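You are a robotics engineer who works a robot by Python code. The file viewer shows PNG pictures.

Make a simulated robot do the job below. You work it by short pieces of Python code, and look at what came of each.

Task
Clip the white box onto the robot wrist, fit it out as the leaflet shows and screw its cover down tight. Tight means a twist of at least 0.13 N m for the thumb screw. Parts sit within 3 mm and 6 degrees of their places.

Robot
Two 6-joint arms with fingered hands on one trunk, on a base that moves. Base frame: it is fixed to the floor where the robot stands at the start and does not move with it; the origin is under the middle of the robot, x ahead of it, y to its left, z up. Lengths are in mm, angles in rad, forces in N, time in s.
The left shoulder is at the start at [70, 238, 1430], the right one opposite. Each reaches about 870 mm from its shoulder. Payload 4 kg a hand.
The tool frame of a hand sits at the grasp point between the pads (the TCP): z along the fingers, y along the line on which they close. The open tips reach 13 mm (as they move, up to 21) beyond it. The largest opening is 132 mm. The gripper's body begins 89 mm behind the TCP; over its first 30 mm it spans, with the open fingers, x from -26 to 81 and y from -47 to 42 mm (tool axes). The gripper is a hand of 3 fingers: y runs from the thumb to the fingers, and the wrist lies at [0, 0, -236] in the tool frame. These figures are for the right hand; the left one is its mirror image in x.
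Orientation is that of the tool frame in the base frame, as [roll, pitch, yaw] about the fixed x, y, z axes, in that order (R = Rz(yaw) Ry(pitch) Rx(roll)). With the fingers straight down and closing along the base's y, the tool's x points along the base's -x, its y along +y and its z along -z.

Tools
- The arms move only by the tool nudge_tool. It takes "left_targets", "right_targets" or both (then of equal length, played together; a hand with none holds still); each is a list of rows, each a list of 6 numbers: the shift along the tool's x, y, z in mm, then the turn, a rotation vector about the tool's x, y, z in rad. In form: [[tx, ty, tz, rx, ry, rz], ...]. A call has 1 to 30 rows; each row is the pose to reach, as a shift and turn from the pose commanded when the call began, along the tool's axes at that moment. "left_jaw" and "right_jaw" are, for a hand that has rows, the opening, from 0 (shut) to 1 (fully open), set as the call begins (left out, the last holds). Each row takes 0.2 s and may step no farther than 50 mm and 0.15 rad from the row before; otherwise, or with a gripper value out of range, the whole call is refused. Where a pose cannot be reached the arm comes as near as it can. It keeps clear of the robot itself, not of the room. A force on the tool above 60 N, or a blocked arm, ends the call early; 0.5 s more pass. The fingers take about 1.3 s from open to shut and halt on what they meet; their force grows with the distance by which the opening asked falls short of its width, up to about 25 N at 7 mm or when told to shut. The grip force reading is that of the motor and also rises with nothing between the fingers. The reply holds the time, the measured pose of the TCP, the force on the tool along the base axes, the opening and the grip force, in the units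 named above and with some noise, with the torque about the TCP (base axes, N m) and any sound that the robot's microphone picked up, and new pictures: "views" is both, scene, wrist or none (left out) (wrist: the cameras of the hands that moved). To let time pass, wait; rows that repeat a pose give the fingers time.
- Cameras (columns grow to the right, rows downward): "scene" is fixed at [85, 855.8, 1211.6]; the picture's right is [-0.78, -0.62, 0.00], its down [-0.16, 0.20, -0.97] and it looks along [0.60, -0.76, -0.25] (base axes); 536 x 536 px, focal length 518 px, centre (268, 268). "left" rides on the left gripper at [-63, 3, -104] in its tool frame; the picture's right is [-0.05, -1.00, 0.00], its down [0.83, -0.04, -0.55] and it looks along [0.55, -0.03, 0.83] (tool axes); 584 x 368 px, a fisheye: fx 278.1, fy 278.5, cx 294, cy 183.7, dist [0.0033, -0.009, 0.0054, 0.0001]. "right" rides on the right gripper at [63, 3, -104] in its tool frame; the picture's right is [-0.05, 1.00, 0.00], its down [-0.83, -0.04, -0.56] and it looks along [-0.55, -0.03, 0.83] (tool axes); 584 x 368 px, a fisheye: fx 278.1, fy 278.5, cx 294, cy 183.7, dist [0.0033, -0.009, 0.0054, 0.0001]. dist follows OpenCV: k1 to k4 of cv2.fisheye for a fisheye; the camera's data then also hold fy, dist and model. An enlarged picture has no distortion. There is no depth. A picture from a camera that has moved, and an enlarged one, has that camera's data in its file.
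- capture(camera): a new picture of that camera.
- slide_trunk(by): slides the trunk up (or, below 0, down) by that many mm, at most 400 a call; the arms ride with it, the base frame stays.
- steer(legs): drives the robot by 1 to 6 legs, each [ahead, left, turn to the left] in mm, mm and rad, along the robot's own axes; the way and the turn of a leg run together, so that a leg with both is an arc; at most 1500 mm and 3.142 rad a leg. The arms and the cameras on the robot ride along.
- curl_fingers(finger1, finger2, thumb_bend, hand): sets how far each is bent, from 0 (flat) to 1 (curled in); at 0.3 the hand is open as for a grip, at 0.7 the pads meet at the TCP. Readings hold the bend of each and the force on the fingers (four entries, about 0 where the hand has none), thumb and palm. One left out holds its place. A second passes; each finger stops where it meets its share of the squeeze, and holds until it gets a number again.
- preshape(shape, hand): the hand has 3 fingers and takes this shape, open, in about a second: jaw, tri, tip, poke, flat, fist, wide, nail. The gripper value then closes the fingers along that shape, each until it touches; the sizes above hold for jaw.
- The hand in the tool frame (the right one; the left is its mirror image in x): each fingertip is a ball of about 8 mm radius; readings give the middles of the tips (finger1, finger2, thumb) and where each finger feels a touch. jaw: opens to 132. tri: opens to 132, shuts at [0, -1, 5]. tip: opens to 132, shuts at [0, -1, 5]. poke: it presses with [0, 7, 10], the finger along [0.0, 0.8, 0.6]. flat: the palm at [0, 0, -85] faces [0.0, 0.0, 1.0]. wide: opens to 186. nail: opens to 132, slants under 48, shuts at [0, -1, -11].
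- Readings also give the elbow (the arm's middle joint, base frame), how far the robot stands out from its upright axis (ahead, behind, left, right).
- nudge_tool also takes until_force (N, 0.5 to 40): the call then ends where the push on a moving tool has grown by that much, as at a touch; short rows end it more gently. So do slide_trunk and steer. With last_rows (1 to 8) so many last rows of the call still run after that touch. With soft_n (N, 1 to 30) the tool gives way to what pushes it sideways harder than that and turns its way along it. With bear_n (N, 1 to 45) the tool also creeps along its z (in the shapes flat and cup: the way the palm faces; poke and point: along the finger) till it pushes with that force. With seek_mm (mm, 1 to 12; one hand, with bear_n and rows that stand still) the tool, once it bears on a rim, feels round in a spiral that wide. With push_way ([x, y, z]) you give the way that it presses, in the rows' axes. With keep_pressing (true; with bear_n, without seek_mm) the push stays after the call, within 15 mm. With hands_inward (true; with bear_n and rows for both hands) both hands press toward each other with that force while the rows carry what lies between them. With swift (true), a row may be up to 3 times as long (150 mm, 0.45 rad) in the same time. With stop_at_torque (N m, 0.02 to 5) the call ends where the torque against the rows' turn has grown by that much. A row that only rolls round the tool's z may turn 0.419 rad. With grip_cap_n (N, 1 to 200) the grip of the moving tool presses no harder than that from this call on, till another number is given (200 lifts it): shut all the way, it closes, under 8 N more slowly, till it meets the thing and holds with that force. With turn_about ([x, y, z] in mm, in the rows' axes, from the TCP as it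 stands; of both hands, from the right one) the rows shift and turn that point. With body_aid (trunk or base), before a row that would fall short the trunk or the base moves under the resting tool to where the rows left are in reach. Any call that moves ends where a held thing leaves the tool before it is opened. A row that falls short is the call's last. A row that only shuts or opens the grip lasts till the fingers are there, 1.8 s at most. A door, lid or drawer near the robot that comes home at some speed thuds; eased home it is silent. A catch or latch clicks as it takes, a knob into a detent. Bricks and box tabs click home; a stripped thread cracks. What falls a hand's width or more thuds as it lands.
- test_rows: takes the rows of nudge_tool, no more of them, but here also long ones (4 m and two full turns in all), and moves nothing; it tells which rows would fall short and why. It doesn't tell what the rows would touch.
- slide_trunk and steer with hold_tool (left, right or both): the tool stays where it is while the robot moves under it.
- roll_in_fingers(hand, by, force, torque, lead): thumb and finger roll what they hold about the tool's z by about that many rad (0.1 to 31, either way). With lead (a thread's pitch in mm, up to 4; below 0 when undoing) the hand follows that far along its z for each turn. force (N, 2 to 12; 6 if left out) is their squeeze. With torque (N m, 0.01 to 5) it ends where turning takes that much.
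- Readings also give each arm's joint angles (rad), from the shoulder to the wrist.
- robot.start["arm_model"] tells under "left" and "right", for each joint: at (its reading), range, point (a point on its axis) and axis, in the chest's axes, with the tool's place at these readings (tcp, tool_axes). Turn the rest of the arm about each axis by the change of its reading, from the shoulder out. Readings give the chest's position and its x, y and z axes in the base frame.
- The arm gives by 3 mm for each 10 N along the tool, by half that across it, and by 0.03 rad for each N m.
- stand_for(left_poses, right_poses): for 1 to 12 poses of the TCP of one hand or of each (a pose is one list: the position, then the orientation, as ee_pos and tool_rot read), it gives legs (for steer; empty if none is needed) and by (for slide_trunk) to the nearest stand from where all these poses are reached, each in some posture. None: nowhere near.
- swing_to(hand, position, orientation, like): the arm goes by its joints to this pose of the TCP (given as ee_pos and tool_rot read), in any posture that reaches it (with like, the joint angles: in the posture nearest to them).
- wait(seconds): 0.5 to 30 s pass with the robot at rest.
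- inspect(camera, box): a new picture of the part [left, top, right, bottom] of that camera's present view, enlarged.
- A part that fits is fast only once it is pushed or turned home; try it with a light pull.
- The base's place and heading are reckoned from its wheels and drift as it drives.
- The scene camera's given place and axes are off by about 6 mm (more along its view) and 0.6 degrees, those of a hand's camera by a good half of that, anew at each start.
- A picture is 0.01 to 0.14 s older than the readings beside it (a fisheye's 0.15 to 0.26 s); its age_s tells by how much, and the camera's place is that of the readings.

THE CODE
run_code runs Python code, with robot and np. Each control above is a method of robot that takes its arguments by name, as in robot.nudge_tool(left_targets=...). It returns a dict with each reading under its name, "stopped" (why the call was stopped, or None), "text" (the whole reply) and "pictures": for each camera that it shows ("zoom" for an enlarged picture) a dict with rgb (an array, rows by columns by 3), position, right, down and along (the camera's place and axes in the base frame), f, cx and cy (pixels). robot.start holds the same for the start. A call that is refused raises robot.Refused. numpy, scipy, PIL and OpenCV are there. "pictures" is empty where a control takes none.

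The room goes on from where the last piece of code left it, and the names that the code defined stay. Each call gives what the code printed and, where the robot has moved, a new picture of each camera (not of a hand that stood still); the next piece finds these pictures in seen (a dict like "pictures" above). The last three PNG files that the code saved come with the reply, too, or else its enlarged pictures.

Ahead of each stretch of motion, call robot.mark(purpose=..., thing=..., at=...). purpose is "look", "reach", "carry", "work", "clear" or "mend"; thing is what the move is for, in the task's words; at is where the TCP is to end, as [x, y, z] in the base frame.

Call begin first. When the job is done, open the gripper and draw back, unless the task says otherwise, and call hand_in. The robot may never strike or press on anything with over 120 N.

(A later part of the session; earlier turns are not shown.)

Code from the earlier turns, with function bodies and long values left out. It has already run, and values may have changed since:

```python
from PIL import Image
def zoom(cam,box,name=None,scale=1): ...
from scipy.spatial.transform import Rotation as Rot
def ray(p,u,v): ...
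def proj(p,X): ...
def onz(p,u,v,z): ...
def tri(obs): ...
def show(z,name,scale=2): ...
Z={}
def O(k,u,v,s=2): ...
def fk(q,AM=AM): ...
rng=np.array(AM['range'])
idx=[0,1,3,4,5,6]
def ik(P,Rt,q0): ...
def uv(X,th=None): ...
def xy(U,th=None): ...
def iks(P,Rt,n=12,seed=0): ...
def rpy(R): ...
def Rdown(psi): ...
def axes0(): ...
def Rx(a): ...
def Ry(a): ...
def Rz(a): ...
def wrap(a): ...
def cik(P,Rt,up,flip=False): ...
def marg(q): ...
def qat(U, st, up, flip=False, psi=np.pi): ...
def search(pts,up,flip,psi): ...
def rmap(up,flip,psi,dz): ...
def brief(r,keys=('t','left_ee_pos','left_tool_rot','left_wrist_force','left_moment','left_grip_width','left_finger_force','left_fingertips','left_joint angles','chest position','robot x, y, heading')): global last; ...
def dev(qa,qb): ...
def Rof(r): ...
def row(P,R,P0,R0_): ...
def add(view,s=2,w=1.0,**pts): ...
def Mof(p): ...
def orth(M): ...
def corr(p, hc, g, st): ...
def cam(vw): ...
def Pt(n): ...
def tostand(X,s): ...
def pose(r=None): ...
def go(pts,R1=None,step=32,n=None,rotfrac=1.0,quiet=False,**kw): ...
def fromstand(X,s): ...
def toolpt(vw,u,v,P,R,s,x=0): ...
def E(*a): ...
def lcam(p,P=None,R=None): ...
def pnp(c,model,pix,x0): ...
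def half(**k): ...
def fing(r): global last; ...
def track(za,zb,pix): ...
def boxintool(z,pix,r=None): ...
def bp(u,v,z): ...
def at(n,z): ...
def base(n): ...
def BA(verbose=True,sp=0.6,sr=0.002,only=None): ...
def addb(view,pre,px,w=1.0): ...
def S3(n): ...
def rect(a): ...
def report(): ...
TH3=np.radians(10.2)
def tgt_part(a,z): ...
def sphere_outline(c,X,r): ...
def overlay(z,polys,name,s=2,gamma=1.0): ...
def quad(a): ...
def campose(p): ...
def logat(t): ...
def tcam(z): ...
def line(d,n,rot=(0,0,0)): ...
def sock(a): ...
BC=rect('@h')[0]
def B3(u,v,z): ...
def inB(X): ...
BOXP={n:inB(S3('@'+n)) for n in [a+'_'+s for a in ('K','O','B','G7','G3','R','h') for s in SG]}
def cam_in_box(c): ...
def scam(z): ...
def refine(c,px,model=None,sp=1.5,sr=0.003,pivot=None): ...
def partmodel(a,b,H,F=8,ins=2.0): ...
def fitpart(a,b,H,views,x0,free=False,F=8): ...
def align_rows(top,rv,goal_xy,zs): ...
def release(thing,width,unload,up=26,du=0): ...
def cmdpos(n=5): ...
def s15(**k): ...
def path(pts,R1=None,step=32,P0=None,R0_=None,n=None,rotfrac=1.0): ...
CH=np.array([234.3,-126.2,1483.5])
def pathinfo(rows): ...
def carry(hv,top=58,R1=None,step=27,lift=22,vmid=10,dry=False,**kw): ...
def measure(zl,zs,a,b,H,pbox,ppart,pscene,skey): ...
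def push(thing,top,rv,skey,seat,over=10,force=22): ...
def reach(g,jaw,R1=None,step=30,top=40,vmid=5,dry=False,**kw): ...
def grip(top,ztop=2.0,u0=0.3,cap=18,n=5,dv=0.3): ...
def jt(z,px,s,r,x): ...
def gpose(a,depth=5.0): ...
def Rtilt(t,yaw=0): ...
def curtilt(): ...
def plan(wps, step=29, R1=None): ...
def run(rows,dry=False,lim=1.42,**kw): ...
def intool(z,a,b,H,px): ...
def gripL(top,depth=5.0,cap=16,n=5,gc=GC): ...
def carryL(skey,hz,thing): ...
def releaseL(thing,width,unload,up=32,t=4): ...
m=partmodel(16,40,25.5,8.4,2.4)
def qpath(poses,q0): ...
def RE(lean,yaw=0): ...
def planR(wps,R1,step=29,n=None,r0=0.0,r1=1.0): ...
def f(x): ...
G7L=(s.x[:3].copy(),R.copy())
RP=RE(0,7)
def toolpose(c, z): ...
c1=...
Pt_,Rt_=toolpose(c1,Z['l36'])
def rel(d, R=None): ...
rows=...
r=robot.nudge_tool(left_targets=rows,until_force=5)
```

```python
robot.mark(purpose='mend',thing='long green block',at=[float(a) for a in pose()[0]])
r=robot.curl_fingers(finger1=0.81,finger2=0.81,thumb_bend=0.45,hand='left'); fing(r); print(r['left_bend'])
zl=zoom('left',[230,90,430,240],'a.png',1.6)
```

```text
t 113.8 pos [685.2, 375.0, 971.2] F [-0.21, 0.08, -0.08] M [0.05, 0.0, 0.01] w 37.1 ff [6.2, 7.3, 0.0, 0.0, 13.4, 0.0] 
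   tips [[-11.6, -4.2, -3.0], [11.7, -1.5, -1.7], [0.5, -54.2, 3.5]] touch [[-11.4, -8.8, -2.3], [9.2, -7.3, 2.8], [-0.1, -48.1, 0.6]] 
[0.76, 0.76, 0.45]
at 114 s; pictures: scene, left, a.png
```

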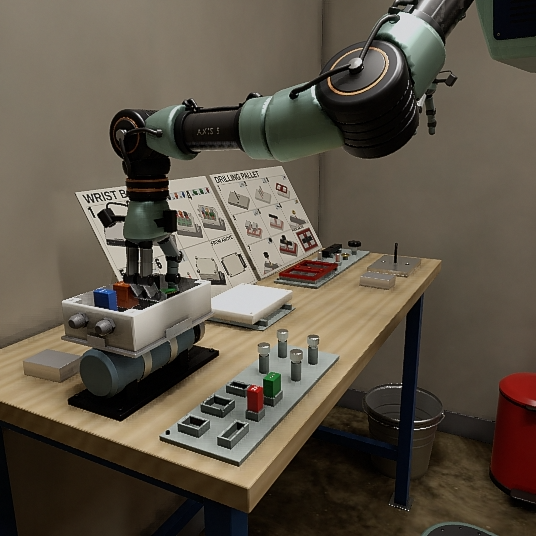

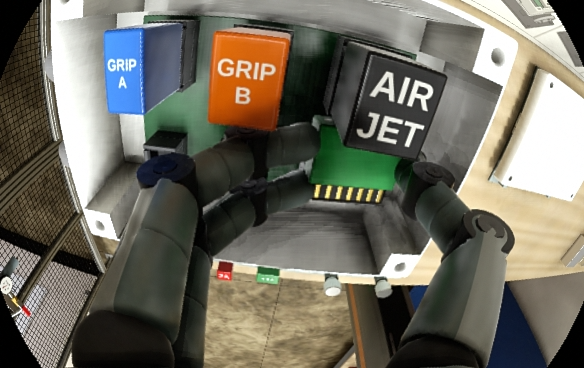

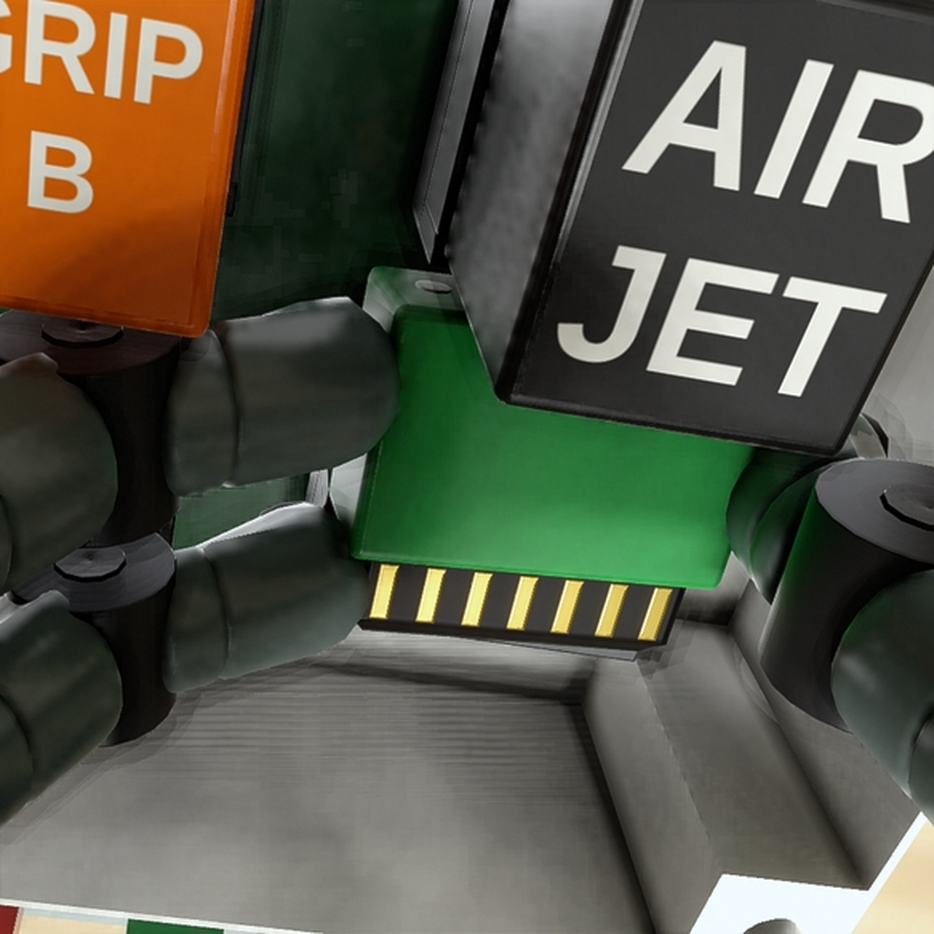

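```python
print(G7L); print({k:np.round(v,1) for k,v in m.items()} if isinstance(m,dict) else m); print(zl['rgb'].shape)
Image.fromarray(zl['rgb']).resize((zl['rgb'].shape[1]*2,zl['rgb'].shape[0]*2),Image.LANCZOS).save('a.png')
```

```text
(array([  7.67, -45.79, -23.81]), array([[-0.12, -0.01,  0.99],
       [ 0.  ,  1.  ,  0.01],
       [-0.99,  0.  , -0.12]]))
{'tpp': array([ 7.8, 19.8,  0. ]), 'bpp': array([  7.8,  19.8, -25.5]), 'fpp': array([  5.6,  17.6, -33.9]), 'tpm': array([  7.8, -19.8,   0. ]), 'bpm': array([  7.8, -19.8, -25.5]), 'fpm': array([  5.6, -17.6, -33.9]), 'tmm': array([ -7.8, -19.8,   0. ]), 'bmm': array([ -7.8, -19.8, -25.5]), 'fmm': array([ -5.6, -17.6, -33.9]), 'tmp': array([-7.8, 19.8,  0. ]), 'bmp': array([ -7.8,  19.8, -25.5]), 'fmp': array([ -5.6,  17.6, -33.9])}
(584, 584, 3)
at 114 s; pictures: a.png
```

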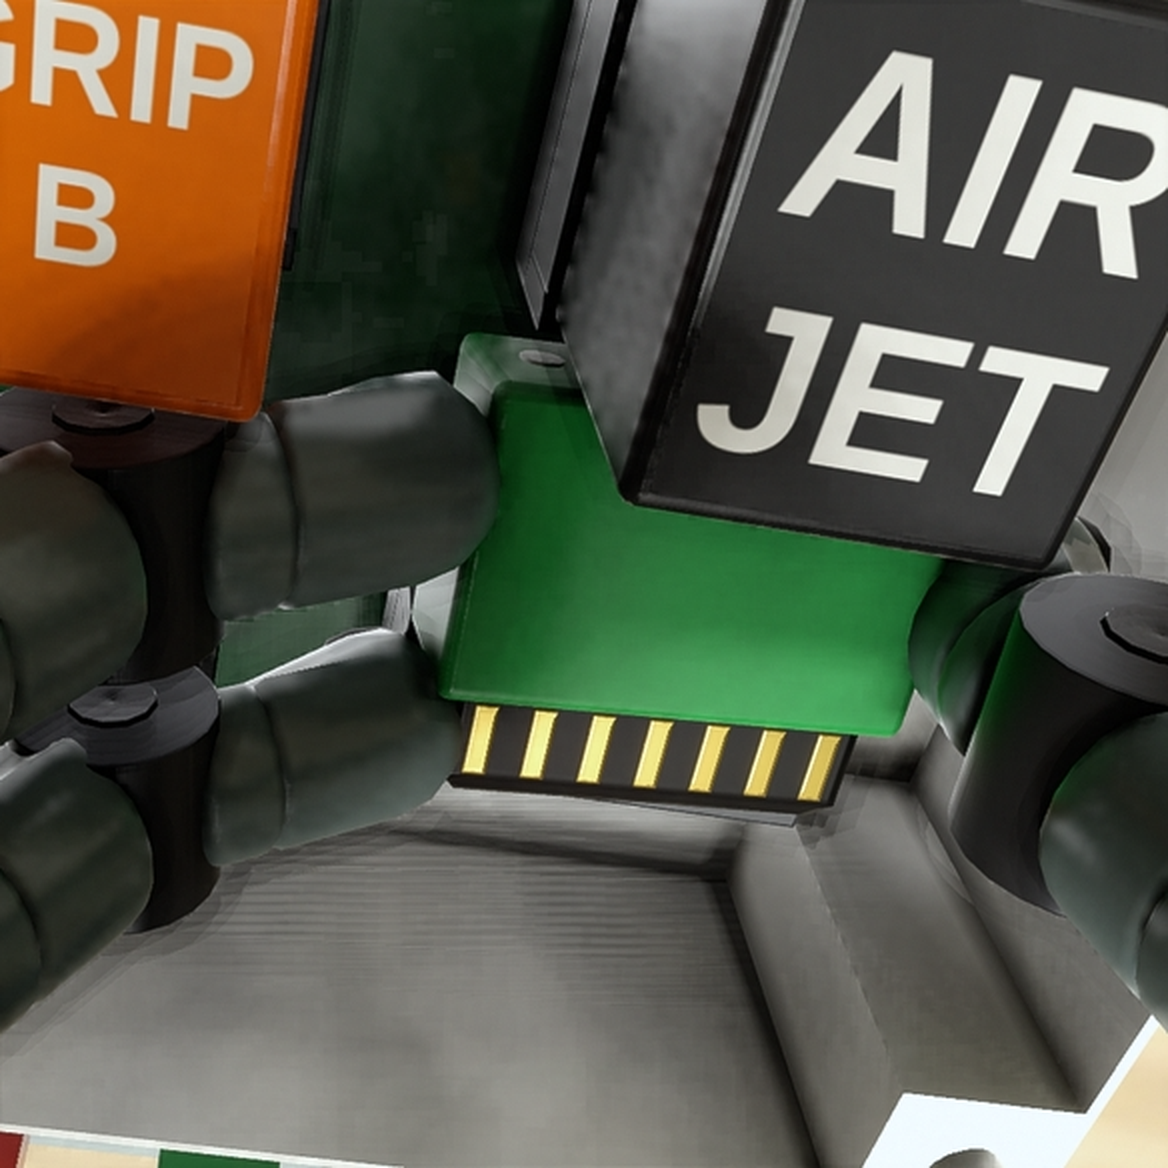

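```python
px=half(tmp=(497,385),tpp=(467,333),bmp=(442,698),bmm=(903,738),fmp=(453,772),fmm=(835,803))
ct=tcam(zl); Rb=Rz(-TH3)@pose()[1]; Pb=inB(pose()[0])
x0=np.r_[Rb.T@(G7L[0]-Pb),Rot.from_matrix(Rb.T@G7L[1]).as_rotvec()]
pt,Rt_,e=pnp(ct,m,px,x0); print(pt,Rt_,e)
print('box',Pb+Rb@pt,Rb@Rt_)
for n in m: print(n,(Pb+Rb@(pt+Rt_@m[n])).round(1),(pt+Rt_@m[n]).round(1))
```

```text
[-17.03 -28.87   7.45] [[ 0.1  -0.09 -0.99]
 [ 0.07  0.99 -0.09]
 [ 0.99 -0.06  0.11]] 1.2966868236149491
box [  8.64 -40.94 -22.24] [[-0.11 -0.03  0.99]
 [ 0.05  1.    0.03]
 [-0.99  0.06 -0.1 ]]
tpp [  7.3 -20.8 -28.8] [-18.   -8.7  14. ]
bpp [-18.1 -21.7 -26.2] [ 7.2 -6.5 11.2]
fpp [-26.1 -24.2 -23.3] [15.5 -8.1  8.2]
tpm [  8.4 -60.2 -31. ] [-14.4 -48.   16.3]
bpm [-17.  -61.1 -28.4] [ 10.8 -45.8  13.5]
fpm [-25.2 -59.3 -25.3] [ 18.7 -43.1  10.3]
tmm [ 10.  -61.1 -15.7] [-16.  -49.    0.9]
bmm [-15.3 -61.9 -13. ] [  9.2 -46.9  -1.9]
fmm [-24.  -59.9 -14.2] [ 17.6 -43.9  -0.8]
tmp [  8.9 -21.6 -13.4] [-19.7  -9.8  -1.4]
bmp [-16.4 -22.5 -10.8] [ 5.6 -7.6 -4.2]
fmp [-25.  -24.8 -12.2] [14.3 -8.9 -2.9]
at 114 s; pictures: none, as the robot has not moved
```

```python
zs=zoom('scene',[200,365,290,455],'a.png',2)
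print(rect('g7')); print(rect('g3')); print(rect('rd'))
```

```text
(array([474.61, 436.35, 885.48]), np.float64(0.17920405055706273), np.float64(15.284238722525785), np.float64(39.60226895566162))
(array([492.89, 334.85, 885.51]), np.float64(0.17937965988426943), np.float64(15.236127456719647), np.float64(24.7139048791908))
(array([484.34, 382.05, 889.6 ]), np.float64(0.18220548474179665), np.float64(15.314722452059764), np.float64(15.547066626449915))
at 114 s; pictures: a.png
```

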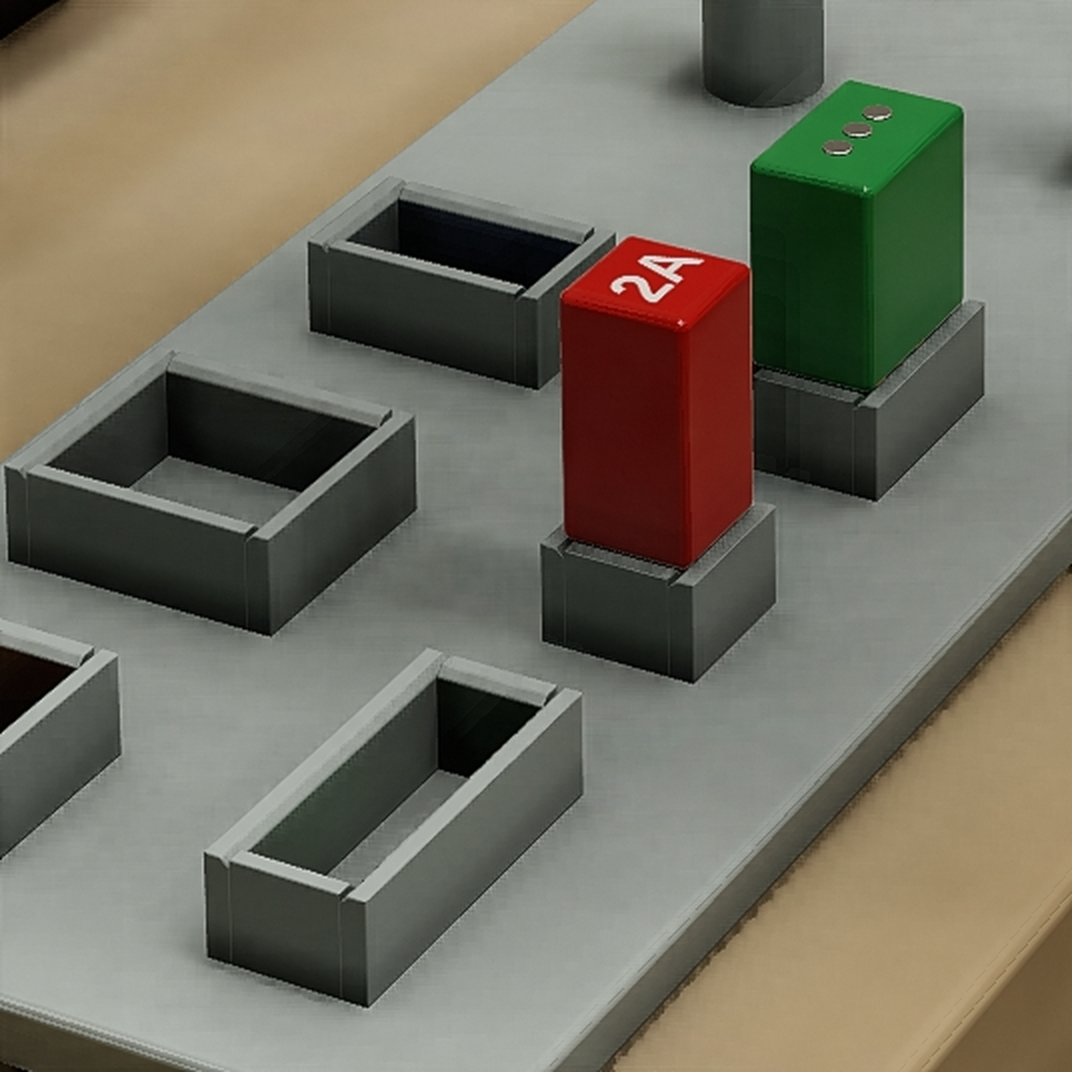

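```python
robot.mark(purpose='mend',thing='long green block',at=[float(a) for a in B3(-14,-14.5,-6)])
r=robot.nudge_tool(left_targets=[rel((-0.8,0,2)),rel((-1.8,0,5)),rel((-2.5,0,8.5))]); fing(r)
zl=zoom('left',[230,90,430,240],'a.png',2)
```

```text
t 114.7 pos [683.3, 374.6, 980.6] F [-0.6, -0.4, -0.4] M [0.01, 0.0, 0.02] w 37.1 ff [6.5, 6.8, 0.0, 0.0, 13.4, 0.0] 
   tips [[-11.6, -4.2, -3.0], [11.7, -1.5, -1.7], [0.5, -54.2, 3.5]] touch [[-10.5, -8.6, -1.9], [9.6, -7.1, 2.4], [-1.2, -47.7, 0.0]]
at 115 s; pictures: scene, left, a.png
```

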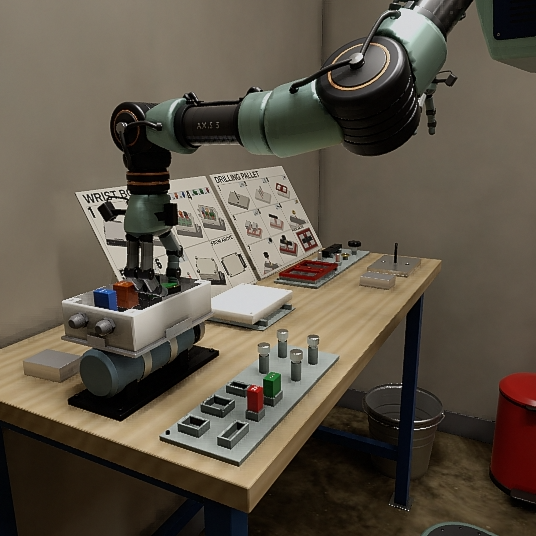

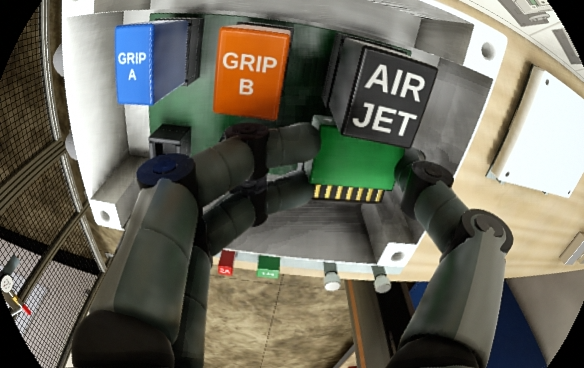

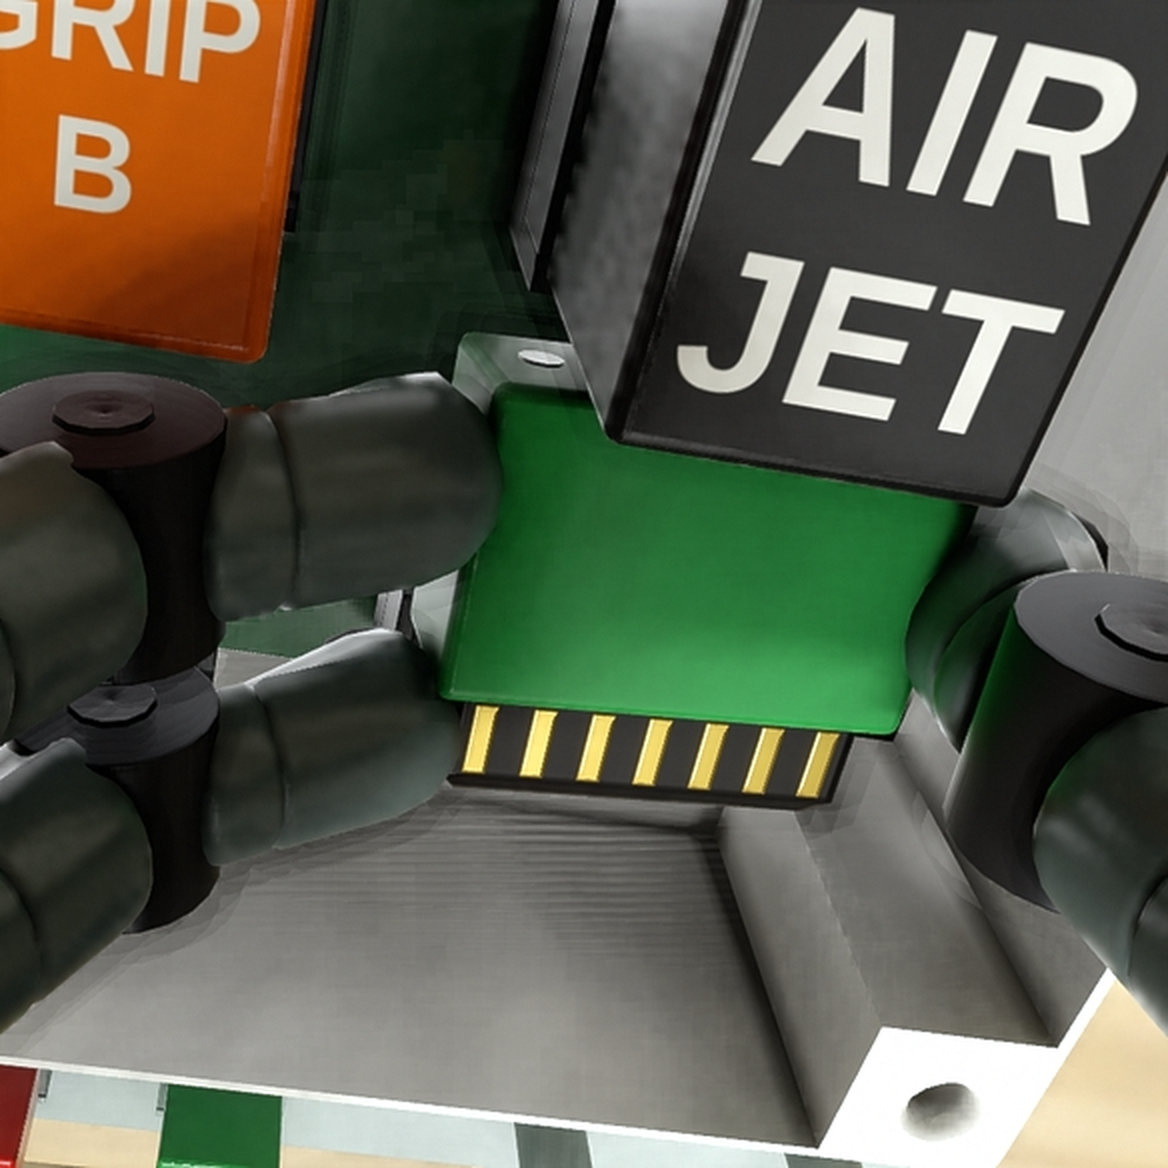

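```python
np.set_printoptions(precision=2,suppress=True,linewidth=170)
print(rng.T, idx)
c2=scam(zs)
# holder from the fixed camera, tied to the tray plane
for n,p,z in [('top mp',(365,902),None),('top pp',(205,853),None),('top mm',(583,692),None),('top pm',(430,648),None)]:
    print(n,[onz(c2,p[0]/2,p[1]/2,zz-BC[2]).round(1) for zz in (857.5,859,860)])
for n,p in [('bot mp',(367,1007)),('bot pp',(207,958)),('bot mm',(583,797))]:
    print(n,[onz(c2,p[0]/2,p[1]/2,zz-BC[2]).round(1) for zz in (846,847,848)])
print('g7',inB(rect('g7')[0]),'rd',inB(rect('rd')[0]),'g3',inB(rect('g3')[0]))
for n,p in [('rd t mp',(681,325)),('rd t pp',(561,293)),('rd t mm',(750,265)),('rd t pm',(628,236))]: print(n,onz(c2,p[0]/2,p[1]/2,889.6-BC[2]).round(1))
for n,p in [('g3 t mp',(867,192)),('g3 t pp',(751,164)),('g3 t mm',(964,106)),('g3 t pm',(850,80))]: print(n,onz(c2,p[0]/2,p[1]/2,885.5-BC[2]).round(1))
Rf=Rz(TH3)@Rt_.T; topf=B3(-208.2,83.4,898-BC[2]); Pf=topf-Rf@pt; print(Pf,inB(Pf),rpy(Rf))
for dz in (0,-50,-80,-100,-130,-160,-200):
    for flip in (False,True):
        q=cik(Rz(0.011)@(Pf-CH-[0,0,dz]),Rz(0.011)@Rf,False,flip); print(dz,flip,q,None if q is None else round(marg(q),2))
```

```text
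[[-1.15 -0.18  0.    0.03 -2.86 -2.01 -3.  ]
 [ 2.97  2.57  0.    2.51  2.86  2.01  3.  ]] [0, 1, 3, 4, 5, 6]
top mp [array([-215.6,  101.9, -128.7]), array([-216.8,  103.9, -127.2]), array([-217.6,  105.2, -126.2])]
top pp [array([-196.7,  102. , -128.7]), array([-198. ,  104. , -127.2]), array([-198.9,  105.3, -126.2])]
top mm [array([-215.7,   58.5, -128.7]), array([-217. ,   60.6, -127.2]), array([-217.8,   62. , -126.2])]
top pm [array([-196.8,   58.5, -128.7]), array([-198.2,   60.6, -127.2]), array([-199. ,   62. , -126.2])]
bot mp [array([-215.8,  102.5, -140.2]), array([-216.6,  103.7, -139.2]), array([-217.4,  105. , -138.2])]
bot pp [array([-197. ,  102.8, -140.2]), array([-197.8,  104. , -139.2]), array([-198.7,  105.3, -138.2])]
bot mm [array([-216.4,   60. , -140.2]), array([-217.2,   61.3, -139.2]), array([-218. ,   62.7, -138.2])]
g7 [-208.15   83.38 -100.71] rd [-208.2    28.22  -96.6 ] g3 [-208.14  -19.74 -100.68]
rd t mp [-215.6   36.2  -96.6]
rd t pp [-200.5   35.8  -96.6]
rd t mm [-215.8   20.8  -96.6]
rd t pm [-200.6   21.1  -96.6]
g3 t mp [-215.6   -7.5 -100.7]
g3 t pp [-200.6   -7.6 -100.7]
g3 t mm [-215.8  -31.9 -100.7]
g3 t pm [-200.8  -31.9 -100.7]
[466.12 462.85 877.86] [-211.82  110.97 -108.33] [-0.66  1.43 -0.55]
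0 False None None
0 True None None
-50 False None None
-50 True None None
-80 False None None
-80 True None None
-100 False [-0.47  0.57  0.    0.56  0.41  1.46  2.11] 0.21
-100 True [-0.47  0.57  0.    0.56 -2.73 -1.46 -1.04] 0.13
-130 False [-0.67  0.63  0.    0.87  0.56  1.35  2.02] 0.49
-130 True [-0.67  0.63  0.    0.87 -2.59 -1.35 -1.12] 0.28
-160 False [-0.82  0.71  0.    1.07  0.69  1.3   1.94] 0.33
-160 True [-0.82  0.71  0.    1.07 -2.45 -1.3  -1.2 ] 0.33
-200 False [-1.    0.83  0.    1.28  0.88  1.29  1.83] 0.15
-200 True [-1.    0.83  0.    1.28 -2.26 -1.29 -1.31] 0.15
at 115 s; pictures: none, as the robot has not moved
```

```python
def ikb(Pb_,R,dz,flip): return cik(Rz(0.011)@(B3(*Pb_)-CH-[0,0,dz]),Rz(0.011)@R,False,flip)
def fkb(q,dz):
    p,R,pts=fk(q); Rw=Rz(-0.011); return inB(Rw@p+CH+[0,0,dz]),Rz(-TH3)@Rw@R,[inB(Rw@x+CH+[0,0,dz]) for x in pts]
qn=np.array(last['left_joint angles']); print(fkb(qn,0)[0],inB(pose()[0]))
DZ=-115
Pfb=inB(Pf)
qe=ikb(Pfb+[0,0,40],Rf,DZ,False); print('end',qe)
for W1,lean in [((-150,20,40),0),((-150,20,40),20),((-150,20,40),40),((-150,40,60),40),((-150,40,70),50),((-170,60,70),50),((-170,60,70),60),((-170,80,80),60),((-170,80,80),70)]:
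    q1=ikb(W1,RE(lean,5),0,True); print(W1,lean,q1)
    if q1 is None: continue
    tr=np.array([fkb(q1+(qe-q1)*s,DZ)[0] for s in np.linspace(0,1,9)]); print(tr.T.round(0))
```

```text
[-15.04 -13.8   -3.17] [-13.7  -14.34  -5.6 ]
end [-0.79  0.7   0.    1.04  0.67  1.3   1.95]
(-150, 20, 40) 0 None
(-150, 20, 40) 20 None
(-150, 20, 40) 40 None
(-150, 40, 60) 40 None
(-150, 40, 70) 50 None
(-170, 60, 70) 50 None
(-170, 60, 70) 60 None
(-170, 80, 80) 60 None
(-170, 80, 80) 70 None
at 115 s; pictures: none, as the robot has not moved
```

```python
MP=np.array([pt+Rt_@v for v in m.values()]+[[12,-2,7],[0,-54,12],[20,-2,0]])
def trace(qa,qb,dz=0,n=13):
    for s in np.linspace(0,1,n):
        q=qa+(qb-qa)*s; P,R,pts=fkb(q,dz); X=P+MP@R.T
        print(round(s,2),P.round(0),'low',X[:,2].min().round(0),'umax',X[:,0].max().round(0),'z-axis',R[:,2],'wrist',pts[5].round(0))
for W1 in [(-20,-10,50),(-50,0,60)]:
    q1=ikb(W1,RP,0,True); print(W1,q1)
    for h in (20,40):
        qe=ikb(Pfb+[0,0,h],Rf,DZ,False); print('h',h,qe); trace(q1,qe)
```

```text
(-20, -10, 50) [ 0.11  0.82  0.    1.51  0.82 -1.64  1.83]
h 20 [-0.69  0.65  0.    0.9   0.58  1.33  2.01]
0.0 [-20. -10.  50.] low 34.0 umax 2.0 z-axis [ 0. -0. -1.] wrist [-20.  -9. 287.]
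0.08 [-1. -1. 14.] low 0.0 umax 24.0 z-axis [ 0.15 -0.01 -0.99] wrist [-36.   1. 247.]
0.17 [ 13.  12. -17.] low -30.0 umax 41.0 z-axis [ 0.29  0.   -0.96] wrist [-56.  12. 209.]
0.25 [ 21.  28. -41.] low -54.0 umax 51.0 z-axis [ 0.42  0.02 -0.91] wrist [-80.  23. 173.]
0.33 [ 22.  46. -58.] low -72.0 umax 54.0 z-axis [ 0.55  0.05 -0.83] wrist [-108.   35.  140.]
0.42 [ 16.  64. -68.] low -83.0 umax 49.0 z-axis [ 0.66  0.07 -0.75] wrist [-140.   47.  108.]
0.5 [  4.  81. -71.] low -87.0 umax 36.0 z-axis [ 0.76  0.1  -0.64] wrist [-176.   58.   81.]
0.58 [-16.  96. -68.] low -84.0 umax 15.0 z-axis [ 0.84  0.11 -0.53] wrist [-215.   70.   56.]
0.67 [-42. 107. -59.] low -77.0 umax -14.0 z-axis [ 0.91  0.11 -0.4 ] wrist [-257.   82.   36.]
0.75 [-75. 115. -44.] low -63.0 umax -50.0 z-axis [ 0.96  0.09 -0.27] wrist [-302.   93.   20.]
0.83 [-115.  118.  -24.] low -44.0 umax -93.0 z-axis [ 0.99  0.06 -0.14] wrist [-349.  104.    9.]
0.92 [-161.  116.   -0.] low -20.0 umax -144.0 z-axis [ 1.    0.   -0.01] wrist [-397.  115.    2.]
1.0 [-212.  111.   28.] low 8.0 umax -201.0 z-axis [ 0.99 -0.06  0.11] wrist [-446.  125.    1.]
h 40 [-0.79  0.7   0.    1.04  0.67  1.3   1.95]
0.0 [-20. -10.  50.] low 34.0 umax 2.0 z-axis [ 0. -0. -1.] wrist [-20.  -9. 287.]
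0.08 [-3. -3. 14.] low 1.0 umax 21.0 z-axis [ 0.14 -0.01 -0.99] wrist [-37.   0. 248.]
0.17 [  8.   8. -15.] low -28.0 umax 35.0 z-axis [ 0.28 -0.01 -0.96] wrist [-59.  10. 211.]
0.25 [ 14.  21. -38.] low -52.0 umax 44.0 z-axis [ 0.42  0.   -0.91] wrist [-84.  21. 176.]
0.33 [ 15.  36. -54.] low -69.0 umax 45.0 z-axis [ 0.54  0.02 -0.84] wrist [-113.   32.  144.]
0.42 [  9.  52. -64.] low -79.0 umax 40.0 z-axis [ 0.66  0.04 -0.75] wrist [-146.   43.  115.]
0.5 [ -4.  68. -66.] low -81.0 umax 27.0 z-axis [ 0.76  0.06 -0.65] wrist [-182.   54.   89.]
0.58 [-23.  83. -61.] low -77.0 umax 7.0 z-axis [ 0.84  0.07 -0.54] wrist [-221.   66.   66.]
0.67 [-49.  95. -50.] low -67.0 umax -21.0 z-axis [ 0.91  0.07 -0.41] wrist [-263.   78.   48.]
0.75 [-80. 104. -33.] low -51.0 umax -56.0 z-axis [ 0.96  0.06 -0.28] wrist [-307.   90.   34.]
0.83 [-119.  110.  -10.] low -30.0 umax -98.0 z-axis [ 0.99  0.03 -0.15] wrist [-352.  102.   25.]
0.92 [-163.  112.   17.] low -3.0 umax -146.0 z-axis [ 1.   -0.01 -0.02] wrist [-399.  114.   21.]
1.0 [-212.  111.   48.] low 28.0 umax -200.0 z-axis [ 0.99 -0.06  0.11] wrist [-446.  126.   21.]
(-50, 0, 60) [-0.05  0.98  0.    1.63  0.98 -1.55  1.93]
h 20 [-0.69  0.65  0.    0.9   0.58  1.33  2.01]
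0.0 [-50.   0.  60.] low 44.0 umax -28.0 z-axis [ 0. -0. -1.] wrist [-50.   1. 297.]
0.08 [-26.   8.  27.] low 14.0 umax -1.0 z-axis [ 0.15 -0.02 -0.99] wrist [-62.  13. 260.]
0.17 [-8. 21. -1.] low -13.0 umax 21.0 z-axis [ 0.3  -0.02 -0.95] wrist [-79.  26. 225.]
0.25 [  4.  37. -22.] low -35.0 umax 35.0 z-axis [ 0.44 -0.01 -0.9 ] wrist [-100.   38.  190.]
0.33 [ 10.  55. -37.] low -52.0 umax 42.0 z-axis [ 0.57  0.02 -0.82] wrist [-125.   51.  157.]
0.42 [  7.  74. -47.] low -62.0 umax 40.0 z-axis [ 0.68  0.05 -0.73] wrist [-154.   62.  126.]
0.5 [ -3.  91. -50.] low -66.0 umax 30.0 z-axis [ 0.78  0.07 -0.62] wrist [-186.   74.   97.]
0.58 [-20. 106. -48.] low -65.0 umax 10.0 z-axis [ 0.86  0.09 -0.51] wrist [-223.   84.   72.]
0.67 [-45. 116. -41.] low -59.0 umax -17.0 z-axis [ 0.92  0.09 -0.38] wrist [-263.   94.   49.]
0.75 [-77. 122. -29.] low -48.0 umax -52.0 z-axis [ 0.96  0.08 -0.25] wrist [-305.  103.   31.]
0.83 [-116.  123.  -14.] low -33.0 umax -95.0 z-axis [ 0.99  0.05 -0.13] wrist [-350.  112.   16.]
0.92 [-161.  119.    5.] low -14.0 umax -145.0 z-axis [ 1.  0. -0.] wrist [-397.  119.    6.]
1.0 [-212.  111.   28.] low 8.0 umax -201.0 z-axis [ 0.99 -0.06  0.11] wrist [-446.  125.    1.]
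h 40 [-0.79  0.7   0.    1.04  0.67  1.3   1.95]
0.0 [-50.   0.  60.] low 44.0 umax -28.0 z-axis [ 0. -0. -1.] wrist [-50.   1. 297.]
0.08 [-29.   5.  27.] low 15.0 umax -5.0 z-axis [ 0.15 -0.03 -0.99] wrist [-64.  12. 261.]
0.17 [-13.  14.   0.] low -12.0 umax 14.0 z-axis [ 0.29 -0.04 -0.96] wrist [-82.  23. 226.]
0.25 [ -3.  27. -21.] low -34.0 umax 27.0 z-axis [ 0.43 -0.03 -0.9 ] wrist [-104.   34.  193.]
0.33 [  2.  42. -35.] low -49.0 umax 32.0 z-axis [ 0.56 -0.01 -0.83] wrist [-130.   45.  161.]
0.42 [ -1.  58. -44.] low -59.0 umax 30.0 z-axis [ 0.67  0.01 -0.74] wrist [-159.   56.  132.]
0.5 [-11.  74. -46.] low -62.0 umax 20.0 z-axis [ 0.77  0.03 -0.64] wrist [-192.   67.  105.]
0.58 [-28.  89. -43.] low -59.0 umax 2.0 z-axis [ 0.85  0.05 -0.52] wrist [-228.   78.   81.]
0.67 [-51. 101. -34.] low -51.0 umax -25.0 z-axis [ 0.91  0.05 -0.4 ] wrist [-268.   88.   61.]
0.75 [-82. 109. -20.] low -38.0 umax -58.0 z-axis [ 0.96  0.05 -0.27] wrist [-309.   99.   45.]
0.83 [-119.  114.   -1.] low -20.0 umax -99.0 z-axis [ 0.99  0.02 -0.14] wrist [-353.  108.   32.]
0.92 [-163.  114.   22.] low 2.0 umax -147.0 z-axis [ 1.   -0.01 -0.01] wrist [-399.  117.   24.]
1.0 [-212.  111.   48.] low 28.0 umax -200.0 z-axis [ 0.99 -0.06  0.11] wrist [-446.  126.   21.]
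at 115 s; pictures: none, as the robot has not moved
```

```python
from scipy.optimize import minimize
HP=np.vstack([MP,[[0,40,-30],[0,-80,-30],[26,0,-90],[26,45,-90],[26,-45,-90],[-81,0,-100],[40,0,-236]]])
def clear(q,dz=0):
    P,R,pts=fkb(q,dz); X=P+HP@R.T
    d=np.abs(X-[0,0,-70])-[68,105,78]; db=np.linalg.norm(np.maximum(d,0),axis=1)+np.minimum(d.max(1),0)
    return min(db.min(),(X[:,2]+92).min()),P
q0=ikb((-20,-14,42),RP,0,True); print(q0,clear(q0))
qB=ikb(Pfb+[0,0,25],Rf,DZ,False)
def mk(x): return np.array([x[0],x[1],0,x[2],x[3],x[4],x[5]])
def cost(x):
    q=mk(x); c=np.linalg.norm(q-q0)+np.linalg.norm(qB-q)
    s1=[clear(q0+(q-q0)*s) for s in np.linspace(.15,1,7)]; s2=[clear(q+(qB-q)*s) for s in np.linspace(0,1,10)]
    pen=sum(max(0,20-a)**2 for a,_ in s1)+sum(max(0,50-a)**2 for a,_ in s2)
    zl_=min(s2[0][1][2],s2[-1][1][2]); pen+=sum(max(0,zl_-35-p[2])**2 for _,p in s2)
    return c+pen*0.002+10*max(0,q[5]+0.45)**2+10*max(0,q[1]-1.2)**2+10*max(0,-1.0-q[0])**2
best=None
for x0 in ([-.6,.8,1.7,.7,-.6,1.9],[-.4,.6,1.9,.7,-1,1.9]):
    s=minimize(cost,x0,method='Nelder-Mead',options=dict(maxfev=900,xatol=1e-3,fatol=1e-3)); print(s.fun,s.x)
    if best is None or s.fun<best.fun: best=s
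qA=mk(best.x); trace(q0,qA,n=7); print(); trace(qA,qB,n=11)
```

```text
[ 0.11  0.8   0.    1.5   0.8  -1.63  1.83] (np.float64(18.077503656139015), array([-19.55, -13.98,  42.23]))
3.545231320742537 [ 0.31  1.2   1.67  0.84 -0.44  1.9 ]
5.043506059390816 [-1.01  0.82  2.79  1.3  -0.44  1.77]
0.0 [-20. -14.  42.] low 26.0 umax 2.0 z-axis [ 0. -0. -1.] wrist [-20. -13. 279.]
0.17 [48. -0. 87.] low 71.0 umax 71.0 z-axis [ 0.26  0.02 -0.97] wrist [-14.  -5. 315.]
0.33 [108.   9. 146.] low 129.0 umax 132.0 z-axis [ 0.5   0.03 -0.87] wrist [-10.   3. 351.]
0.5 [157.  13. 219.] low 200.0 umax 181.0 z-axis [ 0.7   0.02 -0.71] wrist [ -9.   8. 388.]
0.67 [192.  11. 301.] low 280.0 umax 214.0 z-axis [ 0.86 -0.01 -0.52] wrist [-10.  12. 424.]
0.83 [212.   2. 389.] low 368.0 umax 230.0 z-axis [ 0.95 -0.05 -0.3 ] wrist [-13.  15. 459.]
1.0 [215. -13. 478.] low 457.0 umax 229.0 z-axis [ 0.99 -0.12 -0.06] wrist [-19.  16. 494.]

0.0 [215. -13. 478.] low 457.0 umax 229.0 z-axis [ 0.99 -0.12 -0.06] wrist [-19.  16. 494.]
0.1 [220.  -0. 424.] low 404.0 umax 233.0 z-axis [ 0.99 -0.13 -0.03] wrist [-14.  30. 431.]
0.2 [214.  15. 366.] low 346.0 umax 227.0 z-axis [ 0.99 -0.12 -0.  ] wrist [-20.  44. 366.]
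0.3 [197.  31. 308.] low 288.0 umax 210.0 z-axis [ 0.99 -0.11  0.03] wrist [-38.  57. 301.]
0.4 [169.  48. 250.] low 231.0 umax 181.0 z-axis [ 0.99 -0.1   0.05] wrist [-66.  70. 238.]
0.5 [129.  64. 195.] low 176.0 umax 141.0 z-axis [ 0.99 -0.08  0.07] wrist [-106.   83.  179.]
0.6 [ 77.  79. 146.] low 126.0 umax 89.0 z-axis [ 0.99 -0.07  0.09] wrist [-157.   94.  125.]
0.7 [ 16.  92. 103.] low 83.0 umax 28.0 z-axis [ 0.99 -0.06  0.1 ] wrist [-218.  105.   79.]
0.8 [-53. 102.  69.] low 49.0 umax -42.0 z-axis [ 0.99 -0.05  0.11] wrist [-288.  114.   43.]
0.9 [-130.  108.   45.] low 25.0 umax -119.0 z-axis [ 0.99 -0.05  0.11] wrist [-365.  121.   18.]
1.0 [-212.  111.   33.] low 13.0 umax -201.0 z-axis [ 0.99 -0.06  0.11] wrist [-446.  125.    6.]
at 115 s; pictures: none, as the robot has not moved
```

```python
def cost(x):
    q=mk(x); c=np.linalg.norm(q-q0)+np.linalg.norm(qB-q)
    s1=[clear(q0+(q-q0)*s) for s in np.linspace(.0,1,7)]; s2=[clear(q+(qB-q)*s) for s in np.linspace(0,1,10)]
    Pp=np.array([p for _,p in s1+s2]); Lp=np.linalg.norm(np.diff(Pp,axis=0),axis=1).sum()
    pen=sum(max(0,20-a)**2 for a,_ in s1[1:])+sum(max(0,50-a)**2 for a,_ in s2)+(np.maximum(Pp[:,0]-110,0)**2).sum()
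    zl_=min(s2[0][1][2],s2[-1][1][2]); pen+=sum(max(0,zl_-35-p[2])**2 for _,p in s2)
    return c+Lp/150+pen*0.002+30*max(0,q[5]+0.35)**2+30*max(0,q[1]-1.25)**2+10*max(0,-1.0-q[0])**2
best=None
for x0 in ([-.2,.9,1.8,.8,-.4,1.9],[-.5,1.1,2.0,1,-.4,1.9]):
    s=minimize(cost,x0,method='Nelder-Mead',options=dict(maxfev=900,xatol=1e-3,fatol=1e-3)); print(s.fun,s.x)
    if best is None or s.fun<best.fun: best=s
qA=mk(best.x); trace(q0,qA,n=7); print(); trace(qA,qB,n=11)
```

```text
7.695000175426251 [-0.47  1.3   1.52  1.73 -0.33  2.35]
7.735645452060982 [-0.48  1.3   1.59  1.59 -0.31  2.6 ]
0.0 [-20. -14.  42.] low 26.0 umax 2.0 z-axis [ 0. -0. -1.] wrist [-20. -13. 279.]
0.17 [-11. -10.  34.] low 23.0 umax 15.0 z-axis [ 0.12 -0.09 -0.99] wrist [-39.  10. 268.]
0.33 [-1. -7. 34.] low 24.0 umax 30.0 z-axis [ 0.24 -0.16 -0.96] wrist [-57.  31. 261.]
0.5 [10. -1. 42.] low 32.0 umax 46.0 z-axis [ 0.35 -0.22 -0.91] wrist [-73.  50. 257.]
0.67 [23.  7. 55.] low 47.0 umax 63.0 z-axis [ 0.47 -0.25 -0.85] wrist [-88.  66. 255.]
0.83 [37. 19. 72.] low 65.0 umax 80.0 z-axis [ 0.58 -0.25 -0.78] wrist [-100.   79.  255.]
1.0 [51. 36. 91.] low 85.0 umax 95.0 z-axis [ 0.68 -0.22 -0.7 ] wrist [-110.   89.  256.]

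0.0 [51. 36. 91.] low 85.0 umax 95.0 z-axis [ 0.68 -0.22 -0.7 ] wrist [-110.   89.  256.]
0.1 [53. 77. 77.] low 70.0 umax 95.0 z-axis [ 0.77 -0.11 -0.63] wrist [-130.  103.  226.]
0.2 [ 46. 114.  68.] low 59.0 umax 85.0 z-axis [ 0.84 -0.01 -0.54] wrist [-153.  116.  196.]
0.3 [ 31. 144.  61.] low 50.0 umax 67.0 z-axis [ 0.89  0.08 -0.45] wrist [-180.  126.  166.]
0.4 [  9. 165.  56.] low 42.0 umax 43.0 z-axis [ 0.93  0.13 -0.35] wrist [-210.  134.  138.]
0.5 [-18. 178.  52.] low 36.0 umax 13.0 z-axis [ 0.95  0.16 -0.25] wrist [-243.  139.  110.]
0.6 [-49. 181.  48.] low 31.0 umax -22.0 z-axis [ 0.97  0.17 -0.16] wrist [-279.  142.   85.]
0.7 [-84. 175.  44.] low 26.0 umax -61.0 z-axis [ 0.99  0.14 -0.07] wrist [-318.  142.   61.]
0.8 [-123.  161.   40.] low 21.0 umax -103.0 z-axis [1.   0.09 0.  ] wrist [-359.  140.   40.]
0.9 [-166.  139.   36.] low 17.0 umax -150.0 z-axis [1.   0.02 0.06] wrist [-402.  134.   22.]
1.0 [-212.  111.   33.] low 13.0 umax -201.0 z-axis [ 0.99 -0.06  0.11] wrist [-446.  125.    6.]
at 115 s; pictures: none, as the robot has not moved
```

```python
qB=ikb(Pfb+[0,0,40],Rf,DZ,False); q0=ikb((-18,-14,48),RP,0,True)
def cost(x):
    q=mk(x); c=np.linalg.norm(q-q0)+np.linalg.norm(qB-q)
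    s1=[clear(q0+(q-q0)*s) for s in np.linspace(.0,1,7)]; s2=[clear(q+(qB-q)*s) for s in np.linspace(0,1,10)]
    Pp=np.array([p for _,p in s1+s2]); Lp=np.linalg.norm(np.diff(Pp,axis=0),axis=1).sum()
    pen=sum(max(0,24-a)**2 for a,_ in s1[1:])+sum(max(0,65-a)**2 for a,_ in s2)+(np.maximum(Pp[:,0]-100,0)**2).sum()
    return c+Lp/300+pen*0.004+30*max(0,q[5]+0.35)**2+30*max(0,q[1]-1.15)**2+10*max(0,q[4]-1.15)**2
s=minimize(cost,[-.3,1.1,1.8,1.1,-.35,2.0],method='Nelder-Mead',options=dict(maxfev=1200,xatol=1e-3,fatol=1e-3)); print(s.fun,s.x)
qA=mk(s.x); trace(q0,qA,n=7); print(); trace(qA,qB,n=11); print([round(clear(qA+(qB-qA)*s)[0]) for s in np.linspace(0,1,11)])
```

```text
7.569249402728764 [-0.14  1.19  2.17  1.06 -0.33  1.95]
0.0 [-18. -14.  48.] low 32.0 umax 4.0 z-axis [ 0. -0. -1.] wrist [-18. -13. 285.]
0.17 [ 30. -29.  81.] low 67.0 umax 52.0 z-axis [ 0.25 -0.03 -0.97] wrist [-29. -22. 309.]
0.33 [ 68. -58. 124.] low 110.0 umax 91.0 z-axis [ 0.47 -0.1  -0.88] wrist [-42. -35. 332.]
0.5 [ 93. -99. 175.] low 159.0 umax 114.0 z-axis [ 0.63 -0.2  -0.75] wrist [-56. -51. 351.]
0.67 [ 100. -149.  229.] low 214.0 umax 119.0 z-axis [ 0.73 -0.34 -0.59] wrist [-73. -69. 369.]
0.83 [  90. -204.  285.] low 268.0 umax 105.0 z-axis [ 0.77 -0.49 -0.41] wrist [-92. -89. 383.]
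1.0 [  62. -259.  341.] low 322.0 umax 73.0 z-axis [ 0.74 -0.63 -0.23] wrist [-113. -110.  395.]

0.0 [  62. -259.  341.] low 322.0 umax 73.0 z-axis [ 0.74 -0.63 -0.23] wrist [-113. -110.  395.]
0.1 [  86. -220.  316.] low 298.0 umax 98.0 z-axis [ 0.81 -0.57 -0.15] wrist [-105.  -85.  352.]
0.2 [  99. -175.  285.] low 267.0 umax 111.0 z-axis [ 0.87 -0.49 -0.09] wrist [-106.  -59.  306.]
0.3 [ 100. -129.  250.] low 232.0 umax 112.0 z-axis [ 0.91 -0.41 -0.03] wrist [-115.  -32.  258.]
0.4 [ 88. -82. 213.] low 194.0 umax 100.0 z-axis [ 0.95 -0.32  0.01] wrist [-135.   -5.  211.]
0.5 [ 63. -37. 175.] low 156.0 umax 75.0 z-axis [ 0.97 -0.25  0.04] wrist [-165.   22.  165.]
0.6 [ 27.   5. 139.] low 120.0 umax 38.0 z-axis [ 0.98 -0.18  0.07] wrist [-205.   47.  122.]
0.7 [-21.  41. 107.] low 88.0 umax -9.0 z-axis [ 0.99 -0.12  0.09] wrist [-254.   71.   85.]
0.8 [-78.  71.  80.] low 61.0 umax -66.0 z-axis [ 0.99 -0.09  0.1 ] wrist [-312.   92.   55.]
0.9 [-142.   95.   60.] low 40.0 umax -131.0 z-axis [ 0.99 -0.07  0.11] wrist [-376.  111.   33.]
1.0 [-212.  111.   48.] low 28.0 umax -200.0 z-axis [ 0.99 -0.06  0.11] wrist [-446.  126.   21.]
[324, 286, 246, 206, 164, 124, 87, 64, 53, 76, 73]
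at 115 s; pictures: none, as the robot has not moved
```

```python
def cost(x):
    qa=mk(x[:6]); qc=mk(x[6:]); c=np.linalg.norm(qa-q0)+np.linalg.norm(qc-qa)+np.linalg.norm(qB-qc)
    s1=[clear(q0+(qa-q0)*s) for s in np.linspace(.0,1,5)]; s2=[clear(qa+(qc-qa)*s) for s in np.linspace(0,1,5)]; s3=[clear(qc+(qB-qc)*s) for s in np.linspace(0,1,7)]
    Pp=np.array([p for _,p in s1+s2+s3]); Lp=np.linalg.norm(np.diff(Pp,axis=0),axis=1).sum()
    pen=sum(max(0,24-a)**2 for a,_ in s1[1:])+sum(max(0,70-a)**2 for a,_ in s2)+sum(max(0,45-a)**2 for a,_ in s3)+(np.maximum(Pp[:,0]-90,0)**2).sum()
    return c+Lp/200+pen*0.004+100*max(0,qa[5]+0.35)**2+100*max(0,0.35-qc[5])**2+30*max(0,qa[1]-1.15)**2+30*max(0,qc[1]-1.15)**2
s=minimize(cost,[-.2,1.0,1.7,.9,-.35,1.9,-.45,.95,1.55,.85,.4,1.9],method='BFGS',options=dict(maxiter=40,eps=1e-4)); print(s.fun,s.x)
qA=mk(s.x[:6]); qC=mk(s.x[6:]); trace(q0,qA,n=5); print(); trace(qA,qC,n=5); print(); trace(qC,qB,n=7)
```

```text
5.622715504490828 [-0.31  1.15  1.66  0.94 -0.55  1.93 -0.59  1.    1.47  0.8   0.55  1.96]
0.0 [-18. -14.  48.] low 32.0 umax 4.0 z-axis [ 0. -0. -1.] wrist [-18. -13. 285.]
0.25 [ 9.  7. 46.] low 31.0 umax 31.0 z-axis [ 0.2   0.02 -0.98] wrist [-39.   3. 278.]
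0.5 [33. 19. 56.] low 40.0 umax 57.0 z-axis [ 0.39  0.02 -0.92] wrist [-59.  15. 274.]
0.75 [54. 19. 74.] low 57.0 umax 77.0 z-axis [ 0.55 -0.02 -0.83] wrist [-76.  23. 271.]
1.0 [70.  6. 98.] low 80.0 umax 92.0 z-axis [ 0.69 -0.09 -0.72] wrist [-92.  28. 269.]

0.0 [70.  6. 98.] low 80.0 umax 92.0 z-axis [ 0.69 -0.09 -0.72] wrist [-92.  28. 269.]
0.25 [75.  9. 94.] low 77.0 umax 96.0 z-axis [ 0.8  -0.13 -0.59] wrist [-114.   40.  232.]
0.5 [69. 14. 95.] low 78.0 umax 88.0 z-axis [ 0.89 -0.16 -0.43] wrist [-141.   52.  198.]
0.75 [ 51.  20. 102.] low 83.0 umax 68.0 z-axis [ 0.94 -0.19 -0.27] wrist [-172.   65.  166.]
1.0 [ 22.  25. 113.] low 94.0 umax 36.0 z-axis [ 0.97 -0.22 -0.1 ] wrist [-207.   76.  137.]

0.0 [ 22.  25. 113.] low 94.0 umax 36.0 z-axis [ 0.97 -0.22 -0.1 ] wrist [-207.   76.  137.]
0.17 [-7. 47. 98.] low 78.0 umax 7.0 z-axis [ 0.98 -0.18 -0.06] wrist [-239.   90.  111.]
0.33 [-40.  66.  83.] low 64.0 umax -27.0 z-axis [ 0.99 -0.15 -0.01] wrist [-274.  101.   87.]
0.5 [-78.  83.  71.] low 51.0 umax -65.0 z-axis [ 0.99 -0.12  0.02] wrist [-313.  111.   66.]
0.67 [-120.   96.   61.] low 41.0 umax -108.0 z-axis [ 0.99 -0.09  0.06] wrist [-355.  118.   47.]
0.83 [-165.  105.   53.] low 33.0 umax -153.0 z-axis [ 0.99 -0.07  0.09] wrist [-399.  123.   32.]
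1.0 [-212.  111.   48.] low 28.0 umax -200.0 z-axis [ 0.99 -0.06  0.11] wrist [-446.  126.   21.]
at 115 s; pictures: none, as the robot has not moved
```

```python
PA,RA,_=fkb(qA,0); RAw=Rz(TH3)@RA
rows=planR([(-15,-14.3,12),(-16,-14,34),(-4,-6,56),(33,8,72),tuple(PA)],RAw,n=14,r0=0.36,r1=1.0)
P0=cmdpos(); R0_=pose()[1]
for r_ in rows:
    P=inB(P0+R0_@np.array(r_[:3])); R=Rz(-TH3)@R0_@Rot.from_rotvec(r_[3:]).as_matrix(); X=P+MP@R.T
    print(P.round(0),X[:,2].min().round(0),X[:,0].max().round(0),ikb(P,Rz(TH3)@R,0,True))
print(robot.test_rows(left_targets=rows)['text'][:300])
```

```text
[-14. -14.   0.] -16.0 7.0 [ 0.14  0.71  0.    1.37  0.71 -1.55  1.75]
[-15. -14.   9.] -7.0 7.0 [ 0.13  0.73  0.    1.4   0.72 -1.57  1.76]
[-15. -14.  19.] 3.0 6.0 [ 0.13  0.75  0.    1.43  0.74 -1.59  1.78]
[-16. -14.  30.] 14.0 6.0 [ 0.13  0.77  0.    1.46  0.77 -1.61  1.8 ]
[-14. -12.  43.] 26.0 8.0 [ 0.13  0.79  0.    1.47  0.79 -1.63  1.81]
[-6. -7. 54.] 40.0 15.0 [ 0.08  0.86  0.    1.53  0.85 -1.53  1.83]
[ 3. -2. 61.] 47.0 24.0 [ 0.02  0.92  0.    1.57  0.9  -1.42  1.84]
[16.  4. 65.] 51.0 38.0 [-0.02  0.97  0.    1.58  0.94 -1.3   1.84]
[29.  8. 70.] 56.0 51.0 [-0.06  1.    0.    1.59  0.96 -1.18  1.83]
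[40.  8. 76.] 61.0 62.0 [-0.1   1.04  0.    1.6   0.98 -1.06  1.84]
[50.  8. 82.] 67.0 72.0 [-0.15  1.07  0.    1.62  0.99 -0.94  1.86]
[58.  7. 88.] 72.0 80.0 [-0.2   1.11  0.    1.64  0.99 -0.81  1.87]
[64.  7. 94.] 77.0 87.0 [-0.26  1.14  0.    1.65  0.98 -0.68  1.9 ]
[70.  6. 98.] 80.0 92.0 [-0.31  1.16  0.    1.66  0.95 -0.54  1.93]
every row is in reach
left fingertips at the last pose, as now bent (base frame): [[769.0, 408.0, 1094.0], [752.0, 406.0, 1077.0], [771.0, 356.0, 1085.0]]
at 115 s; pictures: scene
```

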